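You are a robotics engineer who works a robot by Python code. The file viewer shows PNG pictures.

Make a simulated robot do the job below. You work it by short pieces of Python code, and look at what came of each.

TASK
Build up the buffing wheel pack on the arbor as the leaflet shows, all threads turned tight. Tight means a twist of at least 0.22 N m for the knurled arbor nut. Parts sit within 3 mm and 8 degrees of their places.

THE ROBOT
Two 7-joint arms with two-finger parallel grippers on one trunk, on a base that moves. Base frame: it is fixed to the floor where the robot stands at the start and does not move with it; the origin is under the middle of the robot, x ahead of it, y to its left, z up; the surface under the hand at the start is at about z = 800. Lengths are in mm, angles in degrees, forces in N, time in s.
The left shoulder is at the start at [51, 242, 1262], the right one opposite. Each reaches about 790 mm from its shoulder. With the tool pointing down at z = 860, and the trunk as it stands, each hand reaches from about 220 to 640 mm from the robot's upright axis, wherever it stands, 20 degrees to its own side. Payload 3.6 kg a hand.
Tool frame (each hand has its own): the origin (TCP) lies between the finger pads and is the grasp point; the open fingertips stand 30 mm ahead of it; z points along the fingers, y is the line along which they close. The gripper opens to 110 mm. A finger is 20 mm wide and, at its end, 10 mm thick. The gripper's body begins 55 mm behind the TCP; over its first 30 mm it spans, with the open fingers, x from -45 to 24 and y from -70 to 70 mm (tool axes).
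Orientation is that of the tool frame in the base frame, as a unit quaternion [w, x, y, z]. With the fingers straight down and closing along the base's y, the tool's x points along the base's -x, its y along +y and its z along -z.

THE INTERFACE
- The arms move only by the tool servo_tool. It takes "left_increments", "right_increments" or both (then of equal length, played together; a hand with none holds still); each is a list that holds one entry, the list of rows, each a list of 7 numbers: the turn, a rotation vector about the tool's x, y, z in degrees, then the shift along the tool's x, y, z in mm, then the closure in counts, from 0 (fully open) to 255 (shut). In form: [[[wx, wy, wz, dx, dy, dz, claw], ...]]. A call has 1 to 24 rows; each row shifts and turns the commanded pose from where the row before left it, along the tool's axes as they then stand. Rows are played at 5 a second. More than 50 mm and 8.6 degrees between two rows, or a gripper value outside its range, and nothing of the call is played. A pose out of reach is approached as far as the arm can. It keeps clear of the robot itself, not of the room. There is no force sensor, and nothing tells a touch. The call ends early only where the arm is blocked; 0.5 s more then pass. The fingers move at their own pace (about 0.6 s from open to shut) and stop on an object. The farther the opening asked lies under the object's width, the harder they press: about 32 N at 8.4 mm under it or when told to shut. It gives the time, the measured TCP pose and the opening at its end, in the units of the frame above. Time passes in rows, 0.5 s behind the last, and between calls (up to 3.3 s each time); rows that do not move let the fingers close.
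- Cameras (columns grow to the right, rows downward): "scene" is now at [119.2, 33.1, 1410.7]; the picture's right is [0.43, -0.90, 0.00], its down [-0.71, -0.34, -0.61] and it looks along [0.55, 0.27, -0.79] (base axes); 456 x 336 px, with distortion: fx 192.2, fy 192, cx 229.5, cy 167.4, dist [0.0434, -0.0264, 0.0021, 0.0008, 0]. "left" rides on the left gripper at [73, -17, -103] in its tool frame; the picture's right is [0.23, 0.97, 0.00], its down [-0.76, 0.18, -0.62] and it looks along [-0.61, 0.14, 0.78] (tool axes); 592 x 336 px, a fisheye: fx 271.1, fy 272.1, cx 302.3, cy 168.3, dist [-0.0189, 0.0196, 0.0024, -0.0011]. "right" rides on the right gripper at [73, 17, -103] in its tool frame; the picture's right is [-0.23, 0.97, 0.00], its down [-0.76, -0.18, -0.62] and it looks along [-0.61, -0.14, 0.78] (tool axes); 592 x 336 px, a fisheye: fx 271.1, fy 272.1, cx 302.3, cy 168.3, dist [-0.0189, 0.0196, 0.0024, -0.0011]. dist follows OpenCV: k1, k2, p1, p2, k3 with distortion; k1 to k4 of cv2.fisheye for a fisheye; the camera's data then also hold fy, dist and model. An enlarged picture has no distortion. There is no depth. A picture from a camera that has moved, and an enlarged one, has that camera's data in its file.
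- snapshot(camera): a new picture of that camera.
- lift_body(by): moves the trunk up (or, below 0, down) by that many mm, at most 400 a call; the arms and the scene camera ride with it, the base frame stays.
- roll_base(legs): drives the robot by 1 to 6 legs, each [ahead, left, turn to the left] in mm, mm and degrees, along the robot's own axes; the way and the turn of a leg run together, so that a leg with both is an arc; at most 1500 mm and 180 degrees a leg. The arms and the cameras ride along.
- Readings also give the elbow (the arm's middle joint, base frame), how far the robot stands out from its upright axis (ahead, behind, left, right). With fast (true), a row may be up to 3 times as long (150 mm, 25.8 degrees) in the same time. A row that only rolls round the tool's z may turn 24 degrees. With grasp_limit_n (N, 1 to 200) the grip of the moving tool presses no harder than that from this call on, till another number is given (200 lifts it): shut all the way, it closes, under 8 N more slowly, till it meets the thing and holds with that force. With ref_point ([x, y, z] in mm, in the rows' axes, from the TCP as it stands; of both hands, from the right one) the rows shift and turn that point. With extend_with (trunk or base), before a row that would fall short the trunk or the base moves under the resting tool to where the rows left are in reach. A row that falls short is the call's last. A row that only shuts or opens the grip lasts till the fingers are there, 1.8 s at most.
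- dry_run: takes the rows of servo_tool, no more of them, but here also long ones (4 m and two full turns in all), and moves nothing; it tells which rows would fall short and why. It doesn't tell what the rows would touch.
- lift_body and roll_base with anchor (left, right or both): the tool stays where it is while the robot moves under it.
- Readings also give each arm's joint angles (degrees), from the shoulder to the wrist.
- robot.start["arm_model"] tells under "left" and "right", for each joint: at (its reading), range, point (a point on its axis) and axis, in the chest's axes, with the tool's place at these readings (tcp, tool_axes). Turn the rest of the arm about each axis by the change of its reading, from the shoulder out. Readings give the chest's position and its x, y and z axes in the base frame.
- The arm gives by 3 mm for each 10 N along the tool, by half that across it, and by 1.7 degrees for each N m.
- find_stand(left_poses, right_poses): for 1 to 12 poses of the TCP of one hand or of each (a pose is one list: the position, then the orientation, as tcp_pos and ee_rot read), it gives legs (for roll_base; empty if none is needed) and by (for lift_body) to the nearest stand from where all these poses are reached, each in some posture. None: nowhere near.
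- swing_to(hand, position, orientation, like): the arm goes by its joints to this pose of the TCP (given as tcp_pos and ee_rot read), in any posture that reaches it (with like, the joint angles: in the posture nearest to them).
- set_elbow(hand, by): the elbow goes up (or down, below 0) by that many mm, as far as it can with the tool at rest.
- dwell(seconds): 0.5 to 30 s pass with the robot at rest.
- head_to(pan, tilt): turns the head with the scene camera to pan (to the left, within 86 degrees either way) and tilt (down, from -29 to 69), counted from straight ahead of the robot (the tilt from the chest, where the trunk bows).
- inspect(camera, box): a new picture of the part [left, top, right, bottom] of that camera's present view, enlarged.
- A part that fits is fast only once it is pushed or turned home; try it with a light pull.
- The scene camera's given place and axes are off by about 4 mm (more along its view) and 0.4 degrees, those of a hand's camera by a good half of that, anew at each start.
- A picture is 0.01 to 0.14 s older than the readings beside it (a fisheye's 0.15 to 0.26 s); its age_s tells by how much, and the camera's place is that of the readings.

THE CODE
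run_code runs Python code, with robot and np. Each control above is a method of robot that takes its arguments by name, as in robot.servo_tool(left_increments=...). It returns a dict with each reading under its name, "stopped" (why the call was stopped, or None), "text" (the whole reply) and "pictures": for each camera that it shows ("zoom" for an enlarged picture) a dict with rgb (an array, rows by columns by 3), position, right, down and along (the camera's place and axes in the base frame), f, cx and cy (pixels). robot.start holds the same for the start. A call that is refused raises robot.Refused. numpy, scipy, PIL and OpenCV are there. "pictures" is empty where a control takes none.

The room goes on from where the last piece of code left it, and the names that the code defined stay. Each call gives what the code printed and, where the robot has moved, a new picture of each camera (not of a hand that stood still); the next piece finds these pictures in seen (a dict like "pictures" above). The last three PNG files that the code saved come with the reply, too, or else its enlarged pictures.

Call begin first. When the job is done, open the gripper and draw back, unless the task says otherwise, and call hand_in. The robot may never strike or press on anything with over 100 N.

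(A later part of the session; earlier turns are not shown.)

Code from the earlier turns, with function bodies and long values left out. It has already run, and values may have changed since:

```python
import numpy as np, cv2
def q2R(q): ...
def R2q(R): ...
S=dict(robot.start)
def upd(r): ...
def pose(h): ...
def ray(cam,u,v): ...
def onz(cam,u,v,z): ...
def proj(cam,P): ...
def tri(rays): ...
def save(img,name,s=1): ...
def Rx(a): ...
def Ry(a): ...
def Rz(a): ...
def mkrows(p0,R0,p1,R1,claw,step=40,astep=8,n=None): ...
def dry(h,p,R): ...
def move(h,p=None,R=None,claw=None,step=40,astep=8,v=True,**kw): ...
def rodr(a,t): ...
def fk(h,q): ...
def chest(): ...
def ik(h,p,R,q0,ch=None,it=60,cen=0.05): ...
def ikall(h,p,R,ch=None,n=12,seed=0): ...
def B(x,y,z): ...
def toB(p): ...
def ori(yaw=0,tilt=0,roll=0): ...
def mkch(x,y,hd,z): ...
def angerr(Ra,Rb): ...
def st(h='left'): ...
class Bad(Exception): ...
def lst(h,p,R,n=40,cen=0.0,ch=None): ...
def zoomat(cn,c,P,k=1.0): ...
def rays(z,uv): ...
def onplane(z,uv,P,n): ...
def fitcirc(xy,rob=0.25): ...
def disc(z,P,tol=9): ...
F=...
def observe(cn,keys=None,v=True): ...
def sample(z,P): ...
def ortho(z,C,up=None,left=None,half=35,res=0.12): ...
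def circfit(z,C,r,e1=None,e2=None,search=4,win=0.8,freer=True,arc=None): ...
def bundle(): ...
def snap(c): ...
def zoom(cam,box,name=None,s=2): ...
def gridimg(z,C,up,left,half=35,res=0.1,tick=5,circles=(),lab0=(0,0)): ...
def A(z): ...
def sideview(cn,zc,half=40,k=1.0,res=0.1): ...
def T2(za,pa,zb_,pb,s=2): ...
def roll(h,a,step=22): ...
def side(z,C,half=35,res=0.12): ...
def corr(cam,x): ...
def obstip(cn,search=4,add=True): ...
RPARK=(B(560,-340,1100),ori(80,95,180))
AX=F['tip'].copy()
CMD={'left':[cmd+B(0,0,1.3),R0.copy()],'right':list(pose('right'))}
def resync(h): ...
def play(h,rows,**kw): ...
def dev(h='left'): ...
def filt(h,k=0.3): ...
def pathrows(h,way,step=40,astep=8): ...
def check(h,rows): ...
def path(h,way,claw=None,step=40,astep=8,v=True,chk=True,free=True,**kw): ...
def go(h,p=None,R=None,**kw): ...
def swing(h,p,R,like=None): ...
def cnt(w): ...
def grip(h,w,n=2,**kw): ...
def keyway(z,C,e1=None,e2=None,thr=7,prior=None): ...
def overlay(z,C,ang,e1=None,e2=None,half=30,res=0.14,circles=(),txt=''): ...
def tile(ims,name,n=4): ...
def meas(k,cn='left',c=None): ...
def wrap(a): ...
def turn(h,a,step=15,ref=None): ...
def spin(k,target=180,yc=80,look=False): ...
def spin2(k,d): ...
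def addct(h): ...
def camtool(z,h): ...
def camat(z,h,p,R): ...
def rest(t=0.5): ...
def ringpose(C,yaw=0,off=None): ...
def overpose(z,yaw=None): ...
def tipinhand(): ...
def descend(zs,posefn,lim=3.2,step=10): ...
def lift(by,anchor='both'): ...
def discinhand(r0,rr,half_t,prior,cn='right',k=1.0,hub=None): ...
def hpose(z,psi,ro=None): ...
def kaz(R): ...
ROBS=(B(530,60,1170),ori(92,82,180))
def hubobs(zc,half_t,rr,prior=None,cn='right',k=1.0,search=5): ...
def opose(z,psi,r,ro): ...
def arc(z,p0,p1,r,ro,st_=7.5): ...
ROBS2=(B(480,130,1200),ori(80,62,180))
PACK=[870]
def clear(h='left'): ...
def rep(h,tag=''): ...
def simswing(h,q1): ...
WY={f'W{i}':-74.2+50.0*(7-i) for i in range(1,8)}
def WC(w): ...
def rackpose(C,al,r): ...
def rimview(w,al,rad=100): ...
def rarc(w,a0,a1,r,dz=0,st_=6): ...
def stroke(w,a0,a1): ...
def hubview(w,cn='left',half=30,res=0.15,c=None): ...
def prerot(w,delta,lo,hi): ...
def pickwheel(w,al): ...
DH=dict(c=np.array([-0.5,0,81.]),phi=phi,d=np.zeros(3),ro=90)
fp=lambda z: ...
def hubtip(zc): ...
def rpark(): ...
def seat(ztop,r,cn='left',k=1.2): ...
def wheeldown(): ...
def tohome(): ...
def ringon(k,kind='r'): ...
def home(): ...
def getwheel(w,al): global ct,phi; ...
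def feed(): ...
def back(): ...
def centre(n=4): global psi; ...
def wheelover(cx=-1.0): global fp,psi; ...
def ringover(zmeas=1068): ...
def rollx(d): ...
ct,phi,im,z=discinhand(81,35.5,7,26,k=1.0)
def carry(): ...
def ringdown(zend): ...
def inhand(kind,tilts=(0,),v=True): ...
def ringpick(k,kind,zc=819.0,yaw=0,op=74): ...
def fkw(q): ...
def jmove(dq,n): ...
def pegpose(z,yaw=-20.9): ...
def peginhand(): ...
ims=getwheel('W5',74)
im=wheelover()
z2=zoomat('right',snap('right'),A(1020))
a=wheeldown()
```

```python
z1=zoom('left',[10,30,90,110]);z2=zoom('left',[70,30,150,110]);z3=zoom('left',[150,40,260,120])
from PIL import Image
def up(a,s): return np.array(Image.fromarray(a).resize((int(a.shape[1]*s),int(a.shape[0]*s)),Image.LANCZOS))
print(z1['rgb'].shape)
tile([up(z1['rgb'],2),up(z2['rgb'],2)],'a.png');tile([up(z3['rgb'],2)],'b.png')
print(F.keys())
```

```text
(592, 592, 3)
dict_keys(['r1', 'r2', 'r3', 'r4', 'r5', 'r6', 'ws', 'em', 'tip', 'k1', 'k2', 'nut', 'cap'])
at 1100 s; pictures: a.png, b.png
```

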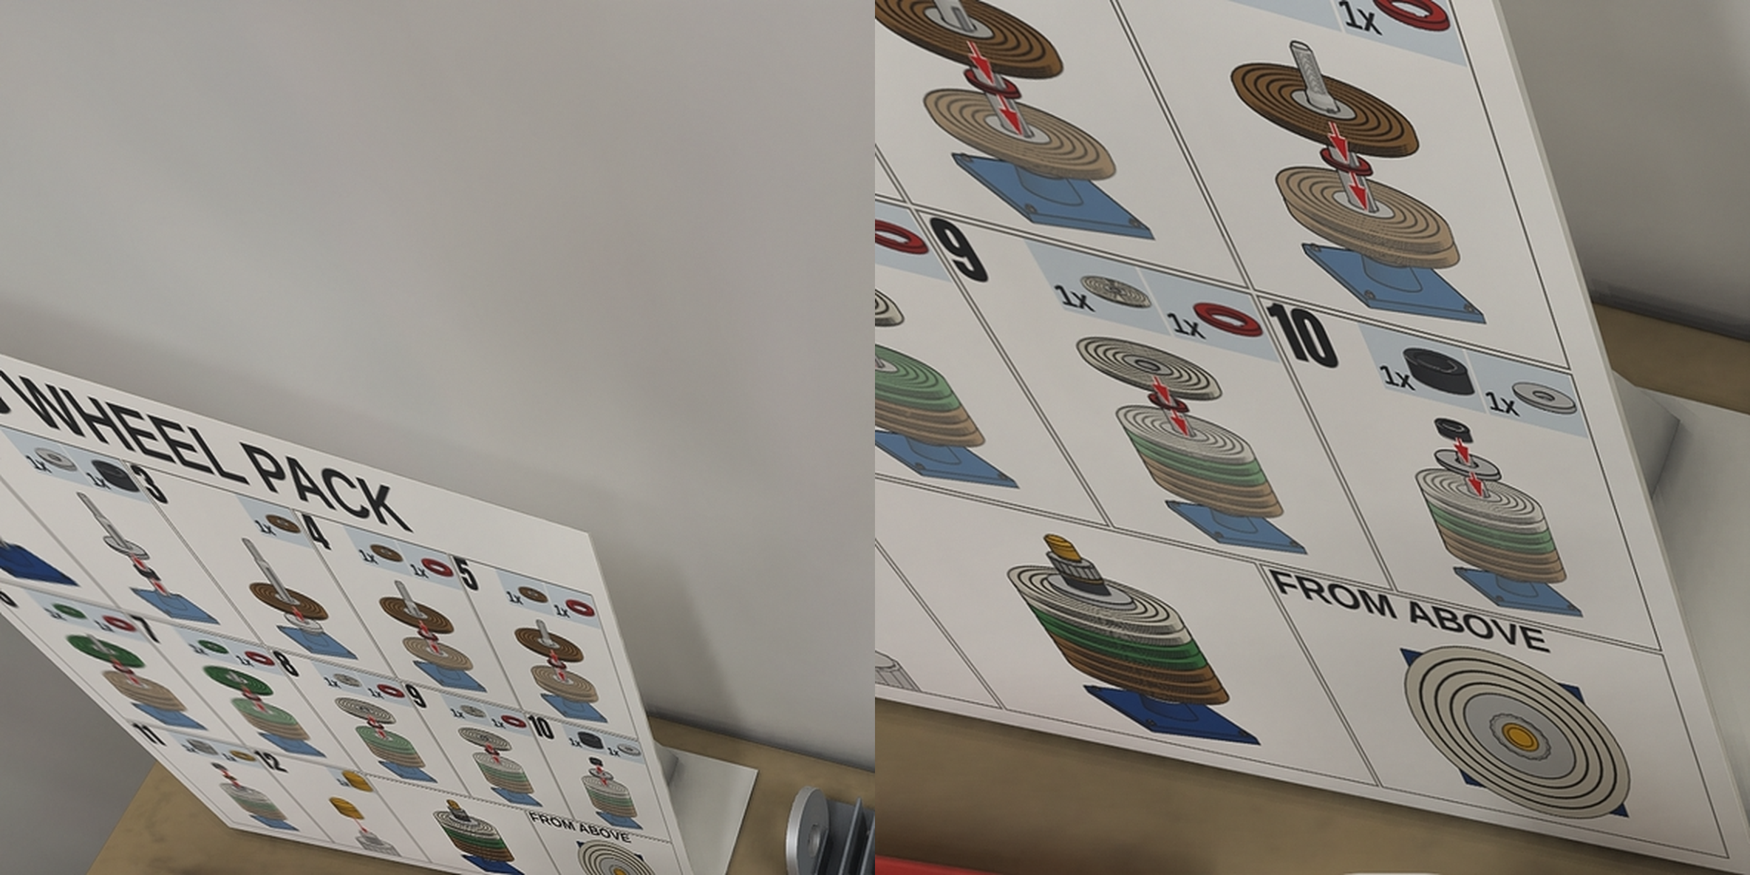

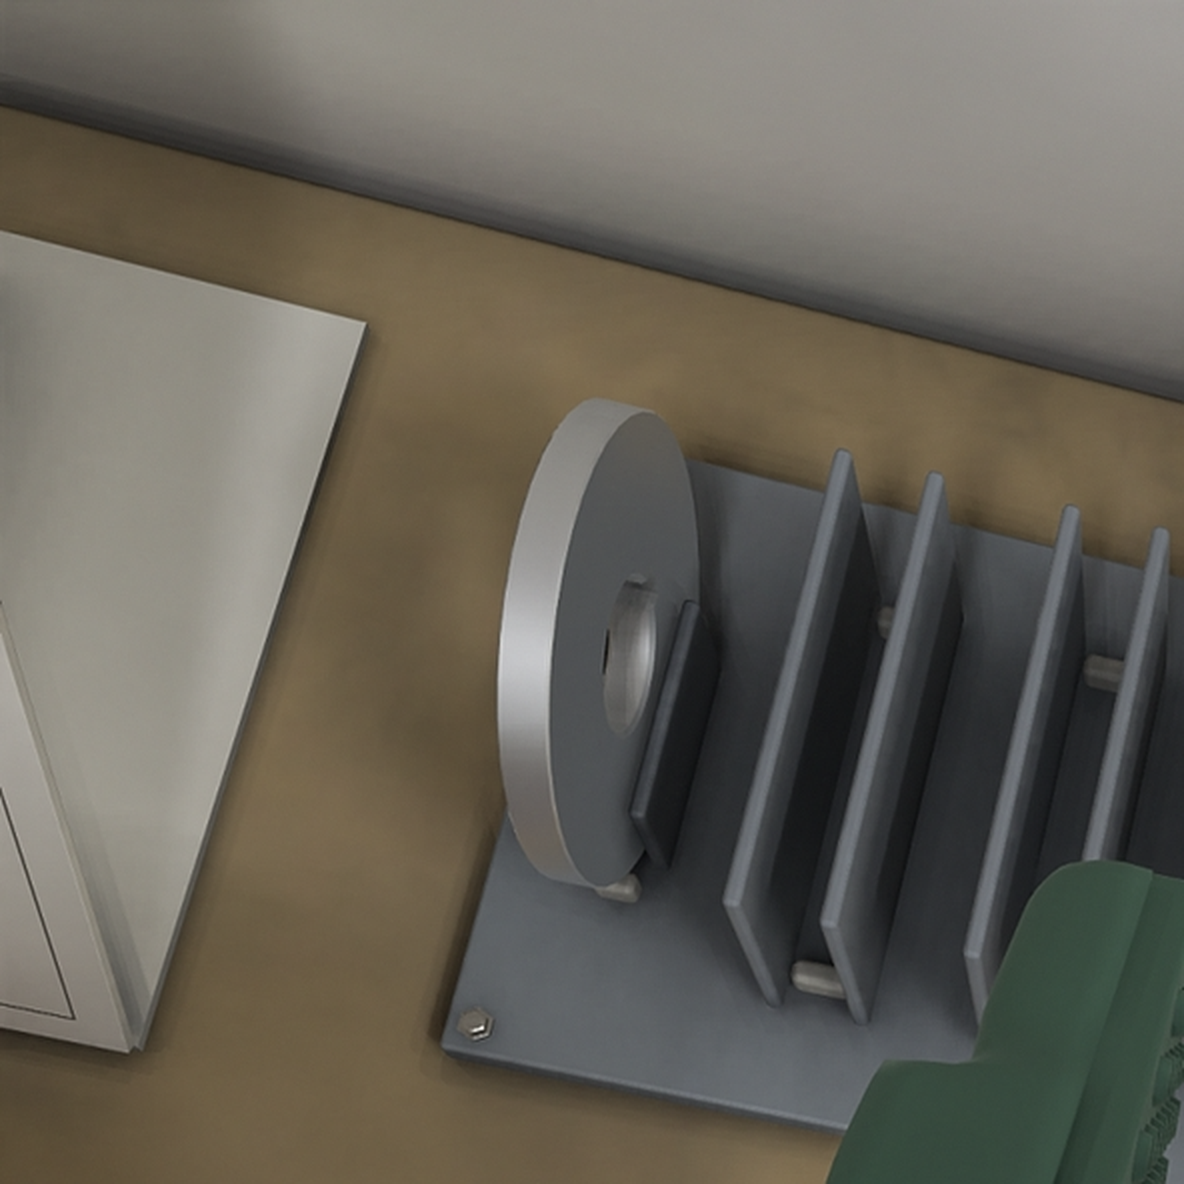

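```python
print(WY);print(S['robot x, y, heading']);print({k:S[k] for k in S if 'stand' in k or 'out' in k})
rollx(85)
for i in range(3):
    robot.dwell(seconds=0.5) if False else None
    filt('left',0.5);filt('right',0.5)
rep('left');rep('right')
upd(robot.set_elbow(hand='left',by=100.));rep('left')
for r_ in (250,150,58):
    p,R=rackpose(WC('FL'),26,r_);print(r_,toB(p))
```

```text
{'W1': 225.8, 'W2': 175.8, 'W3': 125.8, 'W4': 75.8, 'W5': 25.799999999999997, 'W6': -24.200000000000003, 'W7': -74.2, 'FL': 275.8}
[33.2, -100.9, 14.0]
{'stands out': [675.0, 298.0, 518.0, 505.0], "left joints allow a turn about the tool's z of": [100.0, -240.0], "right joints allow a turn about the tool's z of": [330.0, -50.0], 'left hand out of reach, approached as far as the arm can': 'row 1'}
None [  33.2 -100.9   14. ] [116.9 -80.1  14. ]
(array([-1.74,  0.01, -0.95]), array([-0.14,  0.  , -0.04]))
(array([-1.51, -1.91,  0.12]), array([-0.03,  0.12, -0.08]))
 left B [654.4, 100.2, 1199.5] dev [-0.1, 0.0, -0.1] [-0.0, 0.0, -0.0] w 49.8 q [82, 46, -62, 115, 77, -105, -87] elb [376, 337, 1221] clr 127
 right B [694.3, -372.2, 1130.3] dev [-0.1, -0.1, 0.0] [-0.0, 0.0, -0.0] w 110.1 q [53, 40, -42, 55, -38, 82, -125] elb [342, -535, 1109] clr 666
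 left B [656.2, 99.9, 1200.8] dev [1.7, -0.2, 1.2] [-0.0, -0.2, 0.0] w 49.8 q [111, 49, -98, 115, 78, -84, -82] elb [361, 351, 1322] clr 212
250 [ 662.44  276.43 1083.2 ]
150 [706.27 276.18 993.32]
58 [746.6  275.95 910.63]
at 1103 s; pictures: scene, right, left
```

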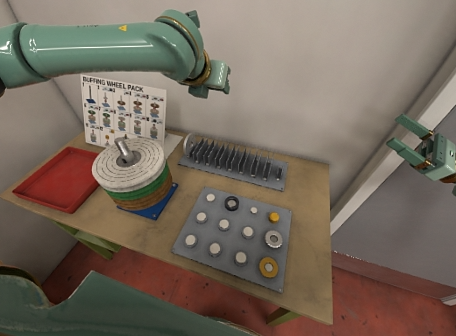

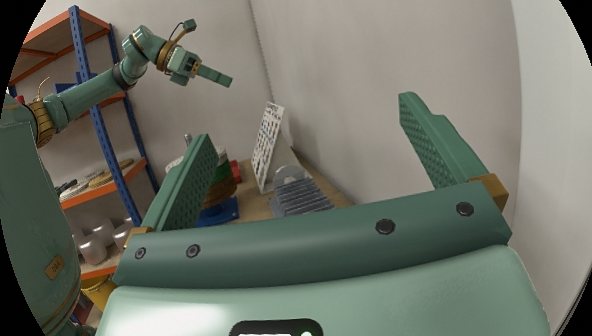

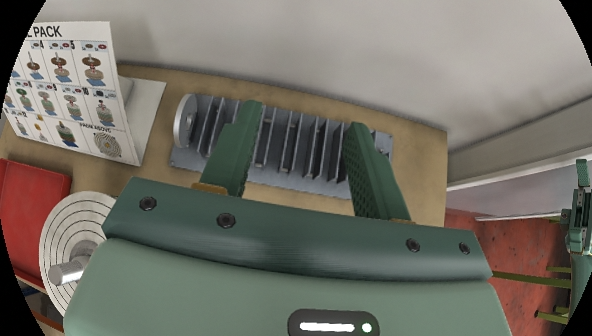

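```python
filt('left',0.6)
R=ori(-0.33,26,180)
path('left',[(B(670,190,1130),ori(0,34,180)),(B(690,250,1070),R)],claw=cnt(28))
print(clear())
go('left',*rackpose(WC('FL'),26,190))
rest()
tile([rimview('FL',26,50)],'a.png')
```

```text
left B [689.9, 250.4, 1069.1] dev [-0.1, 0.4, -0.9] [-0.1, 0.1, -0.0] w 27.5 q [98, 55, -98, 86, 98, -73, -125] elb [344, 371, 1271] clr 122
122
 left B [690.7, 276.5, 1027.4] dev [2.0, 0.2, -1.9] [-0.1, 0.1, -0.0] w 27.5 q [93, 56, -100, 82, 95, -66, -131] elb [341, 377, 1255] clr 84
at 1107 s; pictures: scene, left, a.png
```

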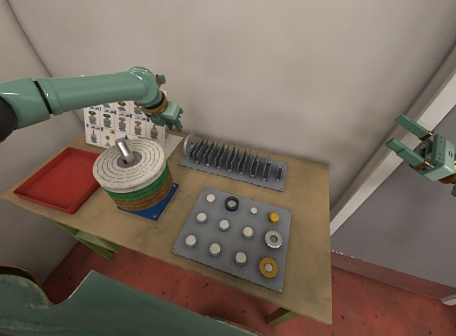

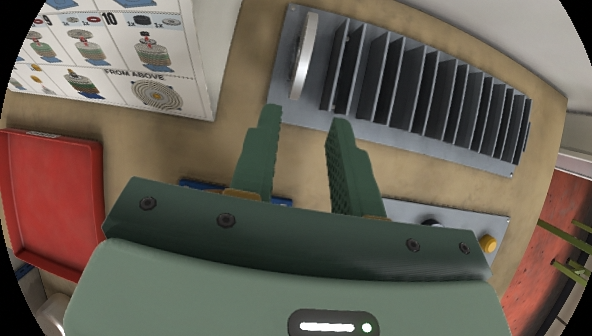

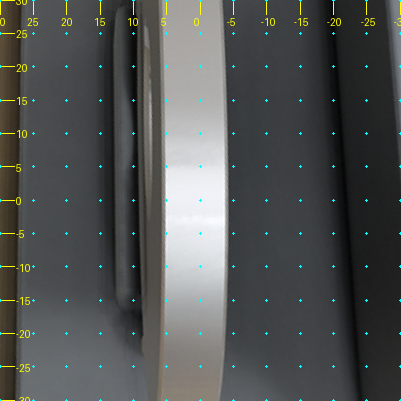

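```python
WY['FL']=276.6
go('left',*rackpose(WC('FL'),26,110),step=20)
rest()
c=snap('right');z=zoomat('right',c,B(660,280,1000),2.0)
tile([rimview('FL',26,50),z['rgb']],'a.png')
```

```text
left B [723.3, 276.9, 957.1] dev [-0.5, 0.1, -0.3] [-0.1, 0.2, -0.0] w 27.5 q [84, 47, -98, 65, 94, -56, -141] elb [371, 340, 1216] clr 33
at 1109 s; pictures: scene, left, a.png
```

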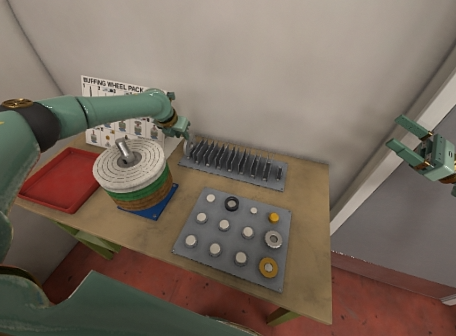

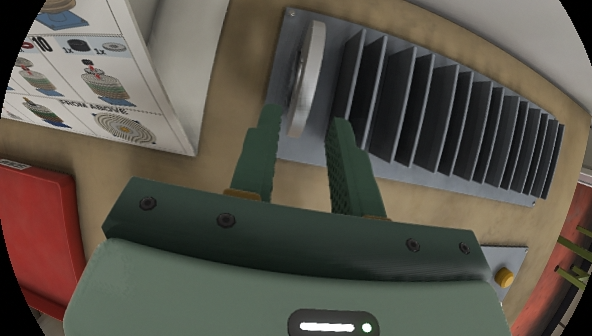

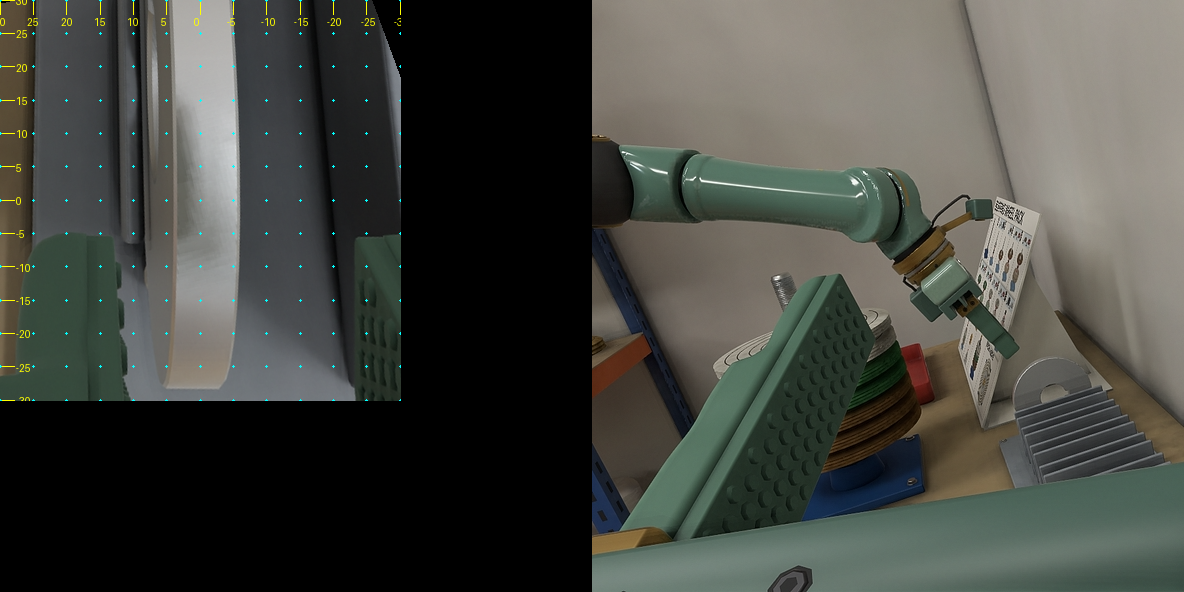

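```python
def clearq(q,h='left',ch=None):
    cp,cR=ch or chest();P=fk(h,q)[2];P=cp+P@cR.T;e=P[3];out=[]
    for a,b,r in[(P[1],e,55),(e,P[5],48)]:
        X=a+np.linspace(0,1,30)[:,None]*(b-a);rad=np.hypot(X[:,0]-AX[0],X[:,1]-AX[1])
        for R_,top in[(12,1080),(100,PACK[0])]:
            out.append((np.hypot(np.maximum(rad-R_,0),np.maximum(X[:,2]-top,0))-r).min())
    return round(min(out)),toB(P[3]).round(),toB(P[5]).round()
print(clearq(S['left_joint angles']))
for al in (26,18,12,5):
    p,R=rackpose(WC('FL'),al,58);print('al',al)
    rs=np.random.RandomState(0);out=[]
    for i in range(14):
        q0=np.array(S['left_joint angles'],float)+np.array([1,.3,-1.2,0,.3,.3,.3])*rs.uniform(-40,60)
        q,ok,mg=ik('left',p,R,q0)
        if ok: out.append((clearq(q),np.round(q).astype(int).tolist(),round(mg)))
    for o in sorted(out,key=lambda x:x[0][1][2])[::2]: print(o)
```

```text
(38, array([ 372.,  340., 1217.]), array([ 641.,  277., 1129.]))
al 26
((3, array([ 386.,  300., 1161.]), array([ 663.,  277., 1081.])), [70, 38, -77, 49, 87, -58, -152], 20)
((3, array([ 387.,  300., 1162.]), array([ 663.,  277., 1081.])), [71, 38, -78, 49, 87, -58, -151], 21)
((4, array([ 387.,  300., 1165.]), array([ 663.,  277., 1081.])), [72, 38, -81, 49, 89, -57, -151], 21)
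((5, array([ 388.,  301., 1166.]), array([ 663.,  277., 1081.])), [72, 38, -81, 49, 89, -56, -151], 21)
((5, array([ 388.,  301., 1167.]), array([ 663.,  277., 1081.])), [72, 38, -82, 49, 89, -56, -151], 21)
((6, array([ 389.,  301., 1169.]), array([ 663.,  277., 1081.])), [73, 38, -84, 49, 90, -56, -151], 21)
((6, array([ 389.,  301., 1170.]), array([ 663.,  277., 1081.])), [73, 38, -84, 49, 90, -55, -151], 21)
al 18
((33, array([ 416.,  248., 1165.]), array([ 695.,  277., 1094.])), [73, 27, -69, 28, 91, -70, -161], 11)
((34, array([ 417.,  248., 1166.]), array([ 695.,  277., 1094.])), [73, 27, -70, 28, 92, -70, -161], 11)
((34, array([ 417.,  248., 1167.]), array([ 695.,  277., 1094.])), [73, 27, -72, 28, 93, -69, -161], 11)
((34, array([ 417.,  248., 1168.]), array([ 695.,  277., 1094.])), [74, 27, -73, 28, 94, -69, -162], 10)
((34, array([ 417.,  248., 1168.]), array([ 695.,  277., 1094.])), [74, 27, -72, 28, 93, -69, -162], 10)
((34, array([ 417.,  249., 1169.]), array([ 695.,  277., 1094.])), [74, 27, -75, 28, 95, -68, -162], 10)
((34, array([ 417.,  249., 1169.]), array([ 695.,  277., 1094.])), [74, 27, -74, 28, 95, -69, -162], 10)
al 12
al 5
at 1109 s; pictures: none, as the robot has not moved
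```

```python
WY['FL']=276.2
go('left',*rackpose(WC('FL'),20,110),step=20)
go('left',*rackpose(WC('FL'),20,80),step=15)
print(clearq(S['left_joint angles']))
if clear()<25: raise Bad('clear')
go('left',*rackpose(WC('FL'),20,58),step=12)
print(clearq(S['left_joint angles']))
rest()
c=snap('right');z=zoomat('right',c,B(660,280,1000),2.0)
tile([rimview('FL',20,50),z['rgb']],'a.png')
```

```text
left B [735.2, 277.2, 963.8] dev [0.8, 0.8, 1.9] [0.2, 0.1, 0.1] w 27.5 q [85, 41, -96, 54, 104, -65, -146] elb [392, 313, 1215] clr 49
 left B [746.1, 276.4, 936.0] dev [1.5, 0.0, 2.3] [0.2, 0.1, 0.1] w 27.5 q [81, 36, -95, 45, 104, -62, -152] elb [404, 294, 1200] clr 34
(39, array([ 404.,  291., 1199.]), array([ 680.,  276., 1114.]))
 left B [753.4, 277.2, 911.8] dev [1.2, 0.8, -1.2] [0.2, 0.1, 0.1] w 27.5 q [78, 31, -92, 35, 105, -61, -159] elb [413, 271, 1182] clr 24
(31, array([ 412.,  267., 1183.]), array([ 687.,  276., 1092.]))
at 1112 s; pictures: scene, left, a.png
```

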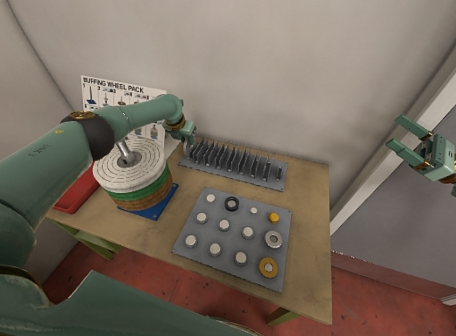

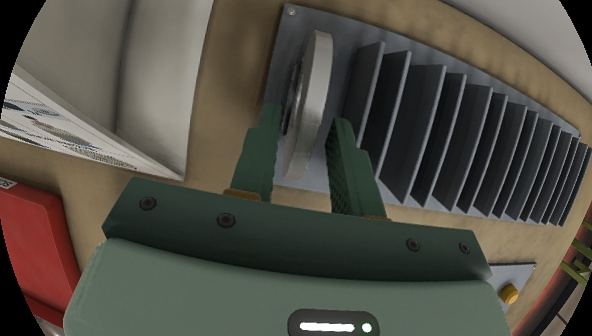

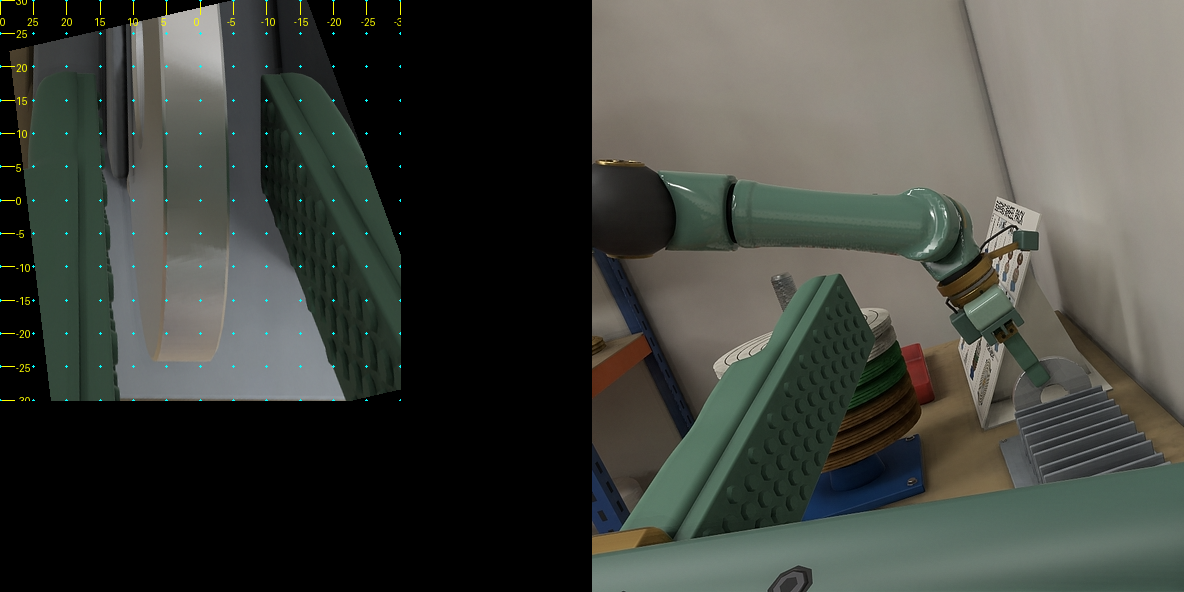

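```python
wd=grip('left',0,3);print('width',wd)
if not 7<wd<12: raise Bad('w')
p,R=CMD['left']
go('left',p+B(0,0,12),R,step=6,free=False)
go('left',p+B(-5,0,60),R,step=15,free=False)
rest()
c=snap('right');z=zoomat('right',c,B(740,280,940),1.5)
tile([z['rgb']],'a.png')
```

```text
width 9.6
 left B [751.3, 275.8, 926.5] dev [-1.2, -0.7, 1.9] [0.1, 0.2, 0.1] w 9.6 q [81, 33, -97, 40, 107, -61, -155] elb [412, 279, 1193] clr 32
 left B [745.6, 275.0, 973.9] dev [-2.0, -1.6, 1.3] [0.1, 0.2, 0.2] w 9.6 q [86, 39, -97, 51, 106, -67, -148] elb [399, 307, 1220] clr 60
at 1116 s; pictures: scene, left, a.png
```

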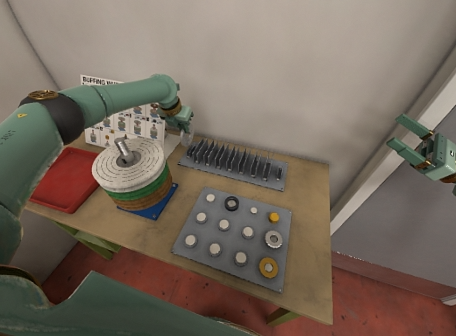

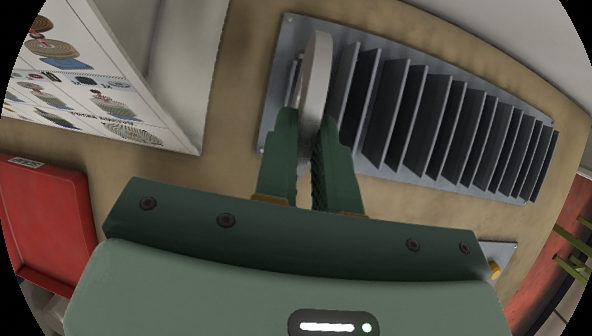

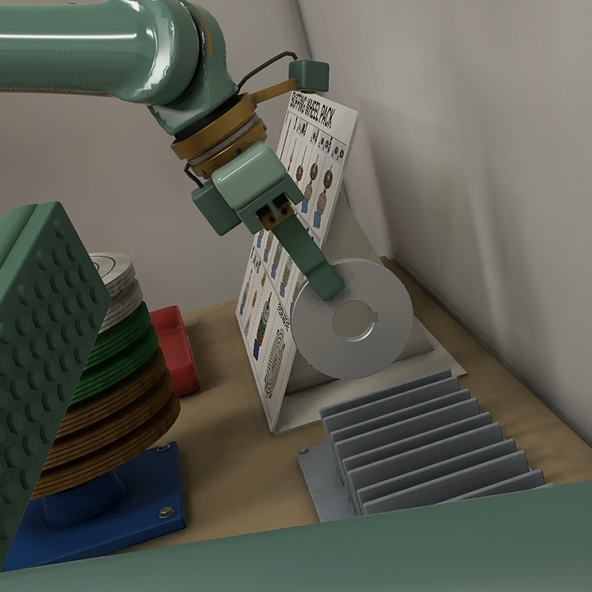

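```python
p,R=CMD['left']
path('left',[(p+B(-10,-25,60),R),(B(700,120,1100),ori(0,32,180))],step=25,free=False)
go('left',B(665,100,1120),ori(0,36,180),step=25,free=False)
rollx(-85)
for i in range(3): filt('left',0.5);filt('right',0.5)
rep('left');rest()
ct,phi,im,z=discinhand(58,49.6,5,-115)
tile([im],'a.png')
```

```text
left B [699.3, 120.9, 1098.9] dev [-0.7, 0.9, -1.1] [-0.2, -0.0, -0.1] w 9.6 q [103, 42, -102, 93, 90, -75, -101] elb [390, 323, 1292] clr 163
 left B [665.1, 100.9, 1119.1] dev [0.1, 0.9, -0.9] [-0.1, 0.1, 0.2] w 9.6 q [106, 45, -104, 105, 85, -78, -89] elb [382, 332, 1308] clr 182
None [116.7 -80.2  14. ] [  31.7 -106.7   13.9]
(array([ 3.54,  5.69, -2.2 ]), array([-0.1 ,  0.09,  0.2 ]))
(array([ 4.22,  6.87, -1.29]), array([-0.08,  0.15,  0.11]))
 left B [580.0, 99.5, 1117.8] dev [0.2, 0.4, -0.1] [-0.0, 0.0, 0.0] w 9.6 q [106, 45, -103, 105, 85, -78, -89] elb [291, 333, 1306] clr 210
centre in tool [-1.35  5.   58.08] r 49.65 0.59 phi -116.8 0.77
at 1121 s; pictures: scene, right, left, a.png
```

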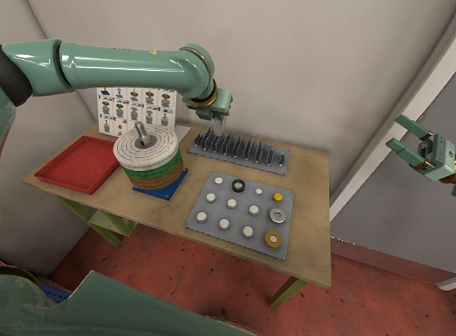

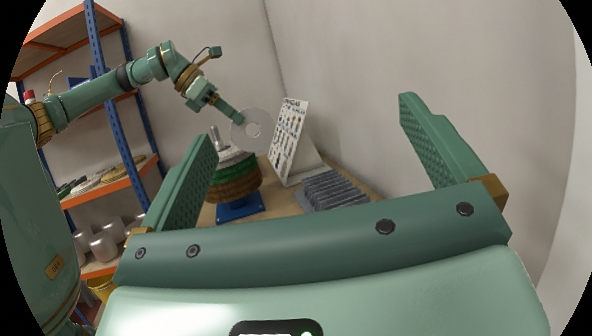

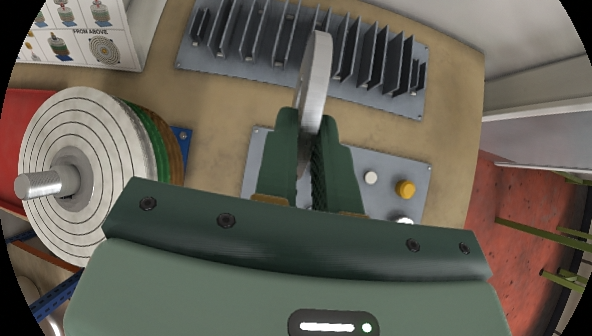

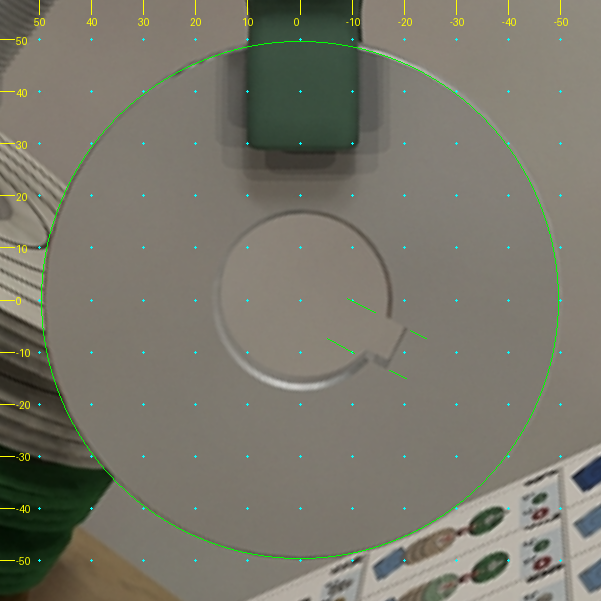

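```python
DH.update(c=np.array([-1.2,0,58.]),phi=20.,d=np.zeros(3),ro=90)
psi=carry();fp=lambda z:hpose(z,psi)
path('right',[RPARK,ROBS,ROBS2],v=False);rest()
d,a,im,z=hubobs(1104.4+0.6*dev()[0][2],5,49.6,43,search=8)
t=circfit(z,AX,9.5,search=5);print(t and (toB(t[0]-AX),t[1:]))
tile([im,z['rgb']],'a.png')
```

```text
left B [566.0, 62.6, 1200.9] dev [-4.0, 2.6, 0.9] [0.0, 0.3, 0.0] w 9.6 q [109, 44, -101, 120, 64, -87, -68] elb [295, 329, 1321] clr 246
 left B [564.9, 63.0, 1201.7] dev [-5.1, 3.0, 1.7] [-0.1, 0.1, -0.0] w 9.6 q [59, 29, -40, 120, 58, -117, -94] elb [298, 266, 1118] clr 112
 left B [567.3, 62.7, 1200.4] dev [-1.2, 1.8, -0.1] [-0.2, 0.2, -0.2] w 9.6 q [46, 6, -17, 119, 43, -124, -28] elb [284, 153, 1046] clr 137
 left B [464.9, 356.2, 1150.6] dev [2.1, -1.7, 0.6] [-0.1, 0.0, -0.2] w 9.6 q [8, 30, 42, 104, 121, -80, -119] elb [95, 310, 1007] clr 158
 left B [456.8, 348.7, 1105.2] dev [-1.5, -0.1, 0.2] [-0.0, 0.1, -0.1] w 9.6 q [5, 19, 44, 110, 107, -74, -122] elb [80, 253, 977] clr 133
face centre rel axis [-0.03  0.49  0.  ] r 50.01 0.42 key az 43.5 0.93
None
at 1135 s; pictures: scene, right, left, a.png
```

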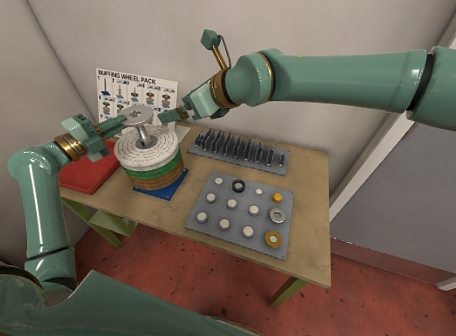

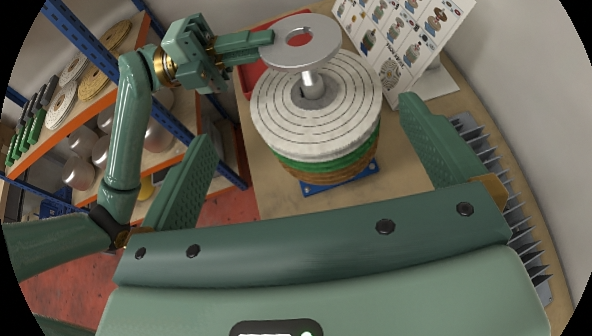

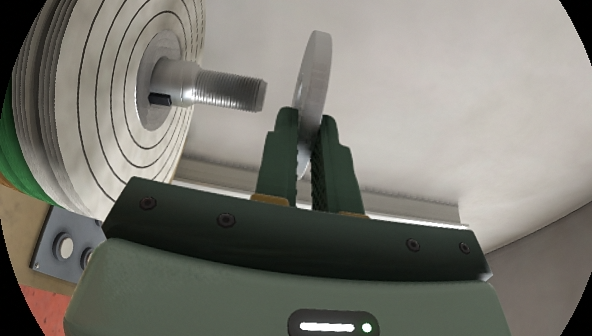

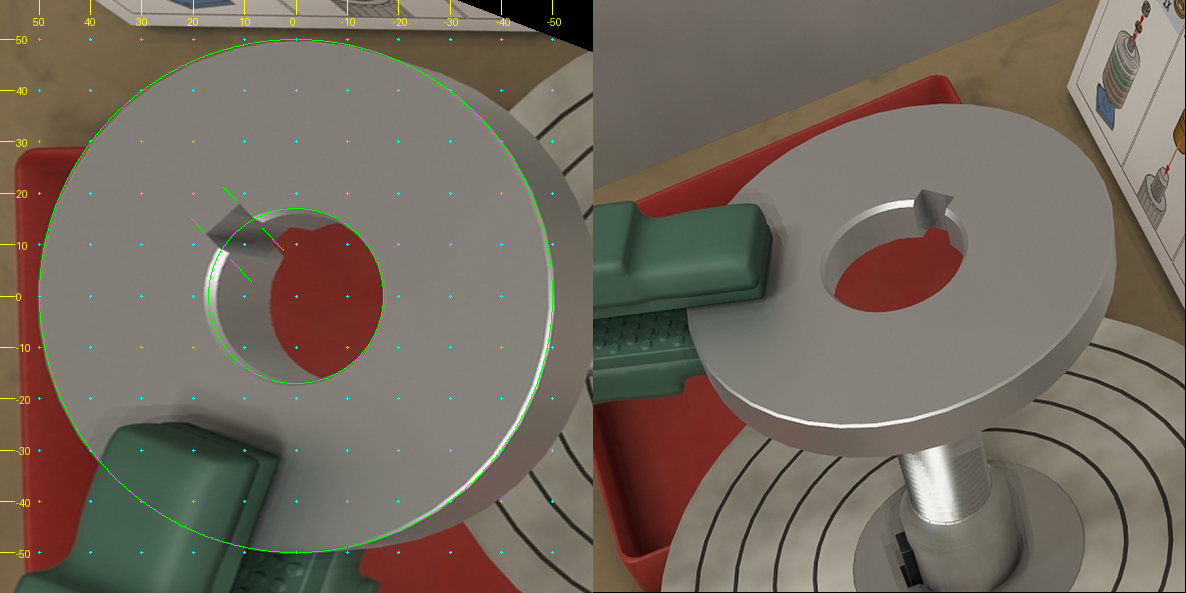

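```python
go('left',*fp(1074),step=12,free=False);rest()
zf=1074+0.6*dev()[0][2]-0.3
d,a,im,z=hubobs(zf,5,49.8,43,search=6)
t=circfit(z,AX,9.5,search=4);print(toB(t[0]-AX),t[1:],'fl-tip',toB(d[0]-t[0]))
s,_=sideview('left',1050,60,1.8,0.2)
tile([im,s],'a.png')
```

```text
left B [459.5, 348.9, 1072.8] dev [1.1, 0.1, -1.2] [-0.1, 0.2, -0.1] w 9.6 q [4, 16, 44, 106, 109, -74, -130] elb [76, 237, 974] clr 115
face centre rel axis [ 1.35 -0.36  0.  ] r 49.79 0.5 key az 43.0 0.94
[-0.36 -0.1   0.  ] (9.430724496611708, 0.8777777777777778) fl-tip [ 1.7  -0.26 -0.94]
at 1137 s; pictures: scene, left, a.png
```

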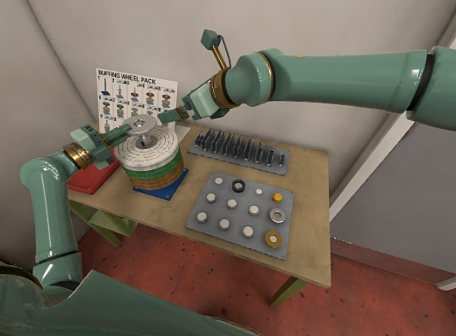

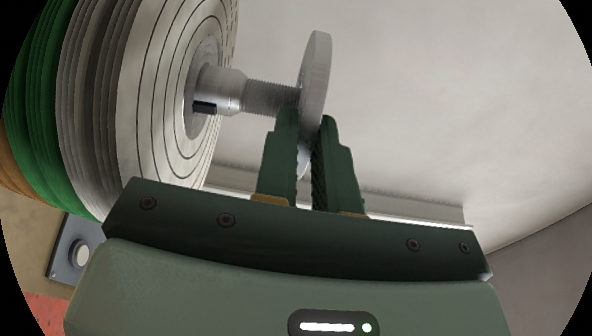

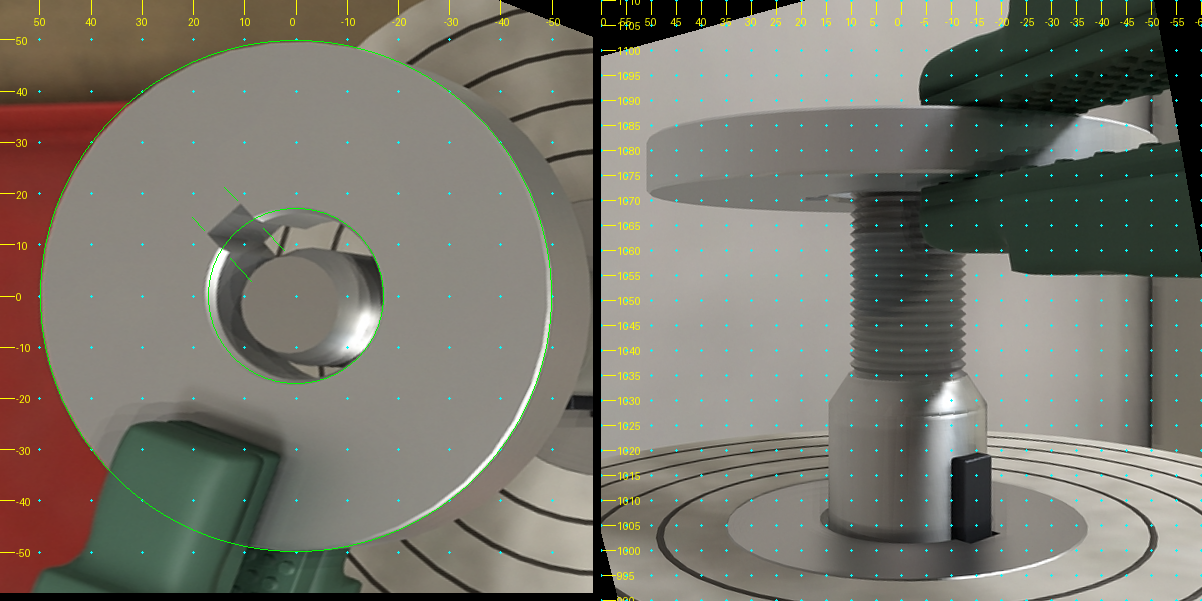

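```python
DH['d']=DH['d']-B(1.1,-0.3,0)
ok=descend([1058,1045,1038,1033],fp,lim=2.4,step=8);rest()
s,_=sideview('left',1025,60,1.8,0.15)
d,a,im,z=hubobs(1033+0.6*dev()[0][2],5,49.8,43,search=6)
tile([im,s],'a.png')
```

```text
1058 [0.7, -0.3, -0.2] [0.1, 0.1, -0.1] [5, 14, 45, 104, 110, -76, -132]
1045 [0.7, 1.6, -0.6] [-0.1, 0.1, -0.0] [4, 13, 45, 103, 111, -76, -134]
1038 [-0.3, 1.5, -0.1] [-0.1, 0.1, -0.0] [4, 13, 45, 102, 111, -76, -136]
1033 [-0.7, -0.0, 1.1] [-0.1, 0.1, -0.0] [4, 12, 45, 101, 111, -76, -137]
face centre rel axis [-0.51 -0.43  0.  ] r 49.63 0.56 key az 32.0 0.32
at 1140 s; pictures: scene, left, a.png
```

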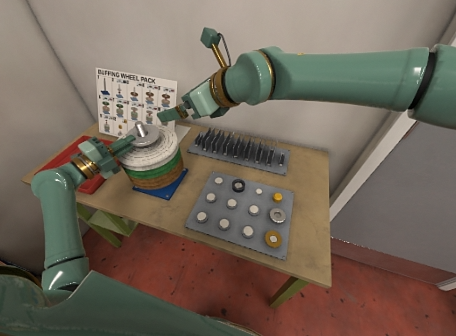

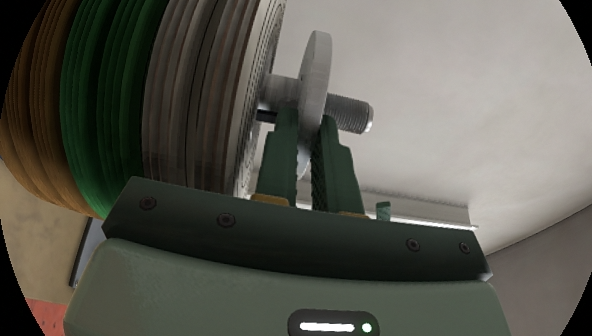

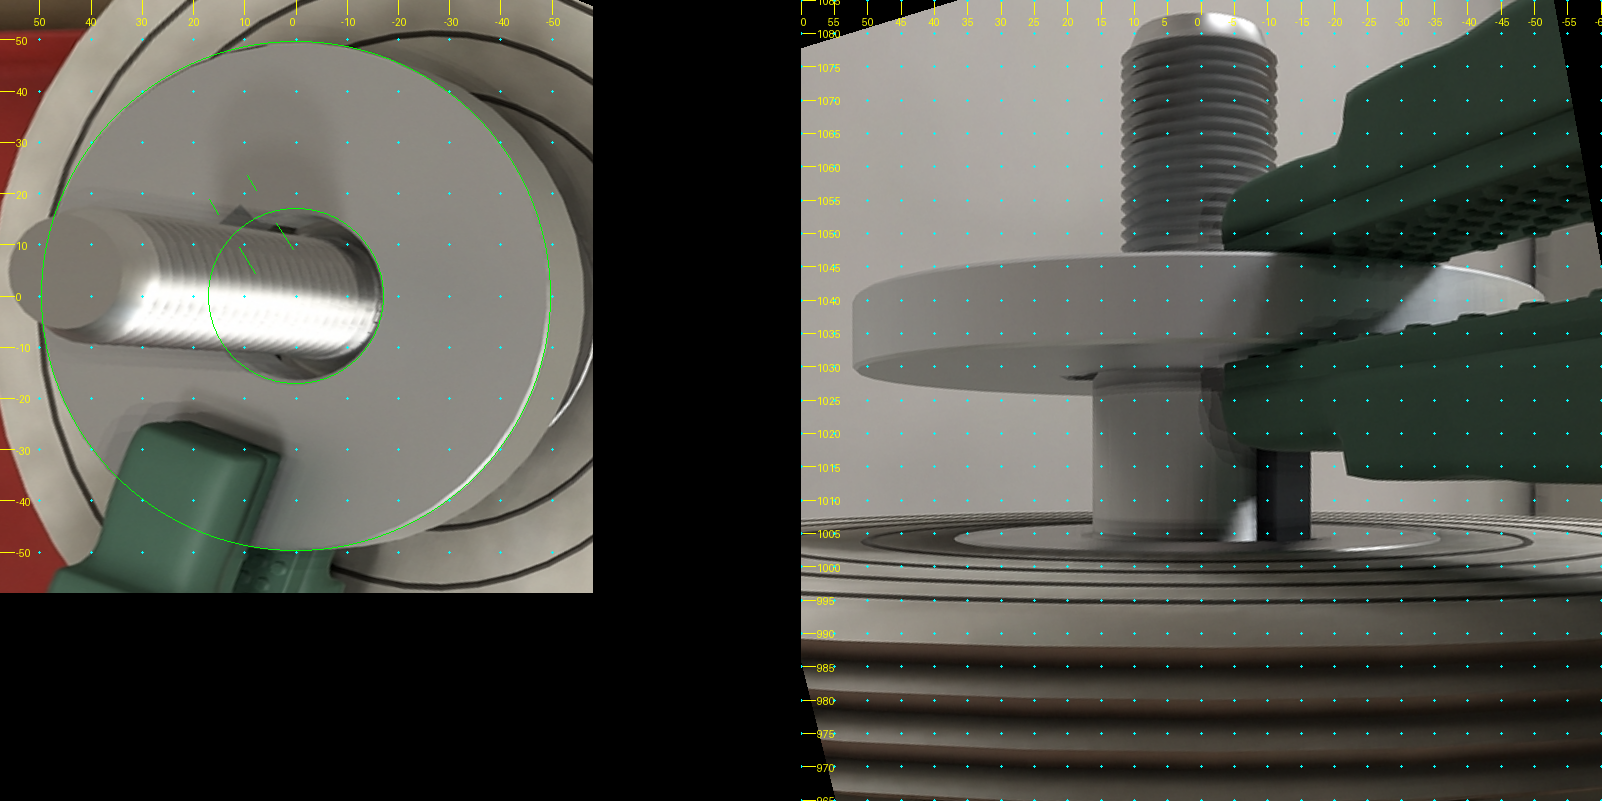

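```python
ok=descend([1030,1027.8],fp,lim=2.6,step=4);rest()
s1,_=sideview('left',1025,60,1.8,0.2)
if not ok: tile([s1],'a.png');raise Bad('res')
print(grip('left',14.5,3));rest()
s2,_=sideview('left',1025,60,1.8,0.2)
tile([s1,s2],'a.png')
```

```text
1030 [-1.6, 0.3, 0.1] [0.0, 0.1, -0.1] [4, 12, 45, 101, 111, -76, -137]
1027.8 [-0.5, 0.4, 0.4] [-0.0, 0.2, -0.2] [4, 12, 45, 100, 112, -76, -138]
14.7
at 1143 s; pictures: scene, left, a.png
```

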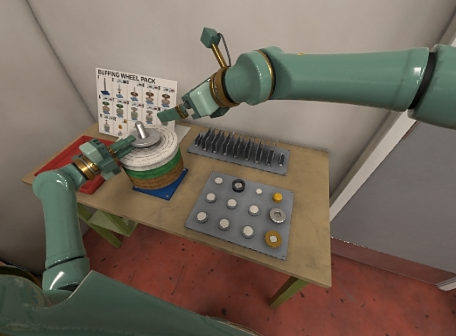

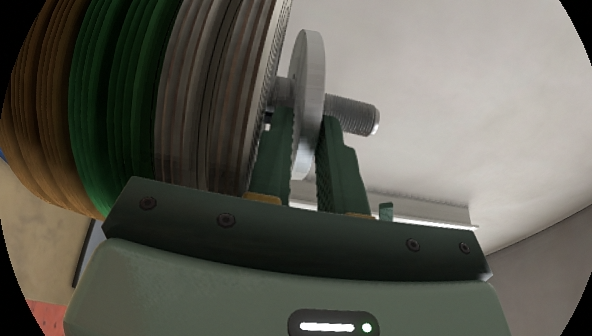

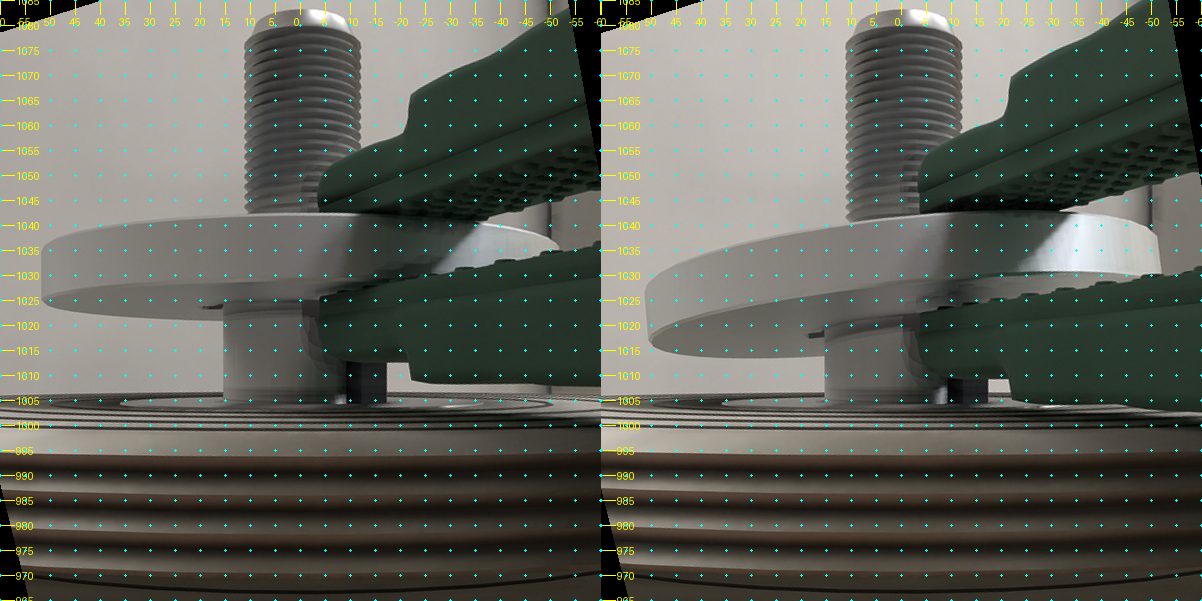

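```python
p,R=CMD['left'];u=R[:,2]
go('left',p-12*u,R,step=4,free=False)
go('left',p-32*u+[0,0,0.5],R,step=6,free=False)
go('left',p-45*u+[0,0,10],R,step=8,free=False)
rest()
s2,_=sideview('left',1025,60,1.8,0.2)
c=snap('right');z=zoomat('right',c,A(1030),1.0)
tile([s2,z['rgb']],'a.png')
```

```text
left B [445.9, 353.3, 1027.9] dev [-0.0, 0.1, 0.1] [-0.1, 0.3, -0.2] w 14.7 q [3, 13, 46, 101, 113, -77, -138] elb [66, 223, 966] clr 116
 left B [425.6, 360.3, 1028.3] dev [-1.5, 0.2, 0.0] [-0.0, 0.2, -0.2] w 14.7 q [0, 13, 48, 102, 116, -78, -138] elb [51, 226, 966] clr 136
 left B [415.2, 364.9, 1036.0] dev [0.3, 0.3, -1.8] [-0.0, 0.2, -0.2] w 14.7 q [-2, 14, 50, 104, 118, -78, -136] elb [40, 231, 968] clr 149
at 1147 s; pictures: scene, left, a.png
```

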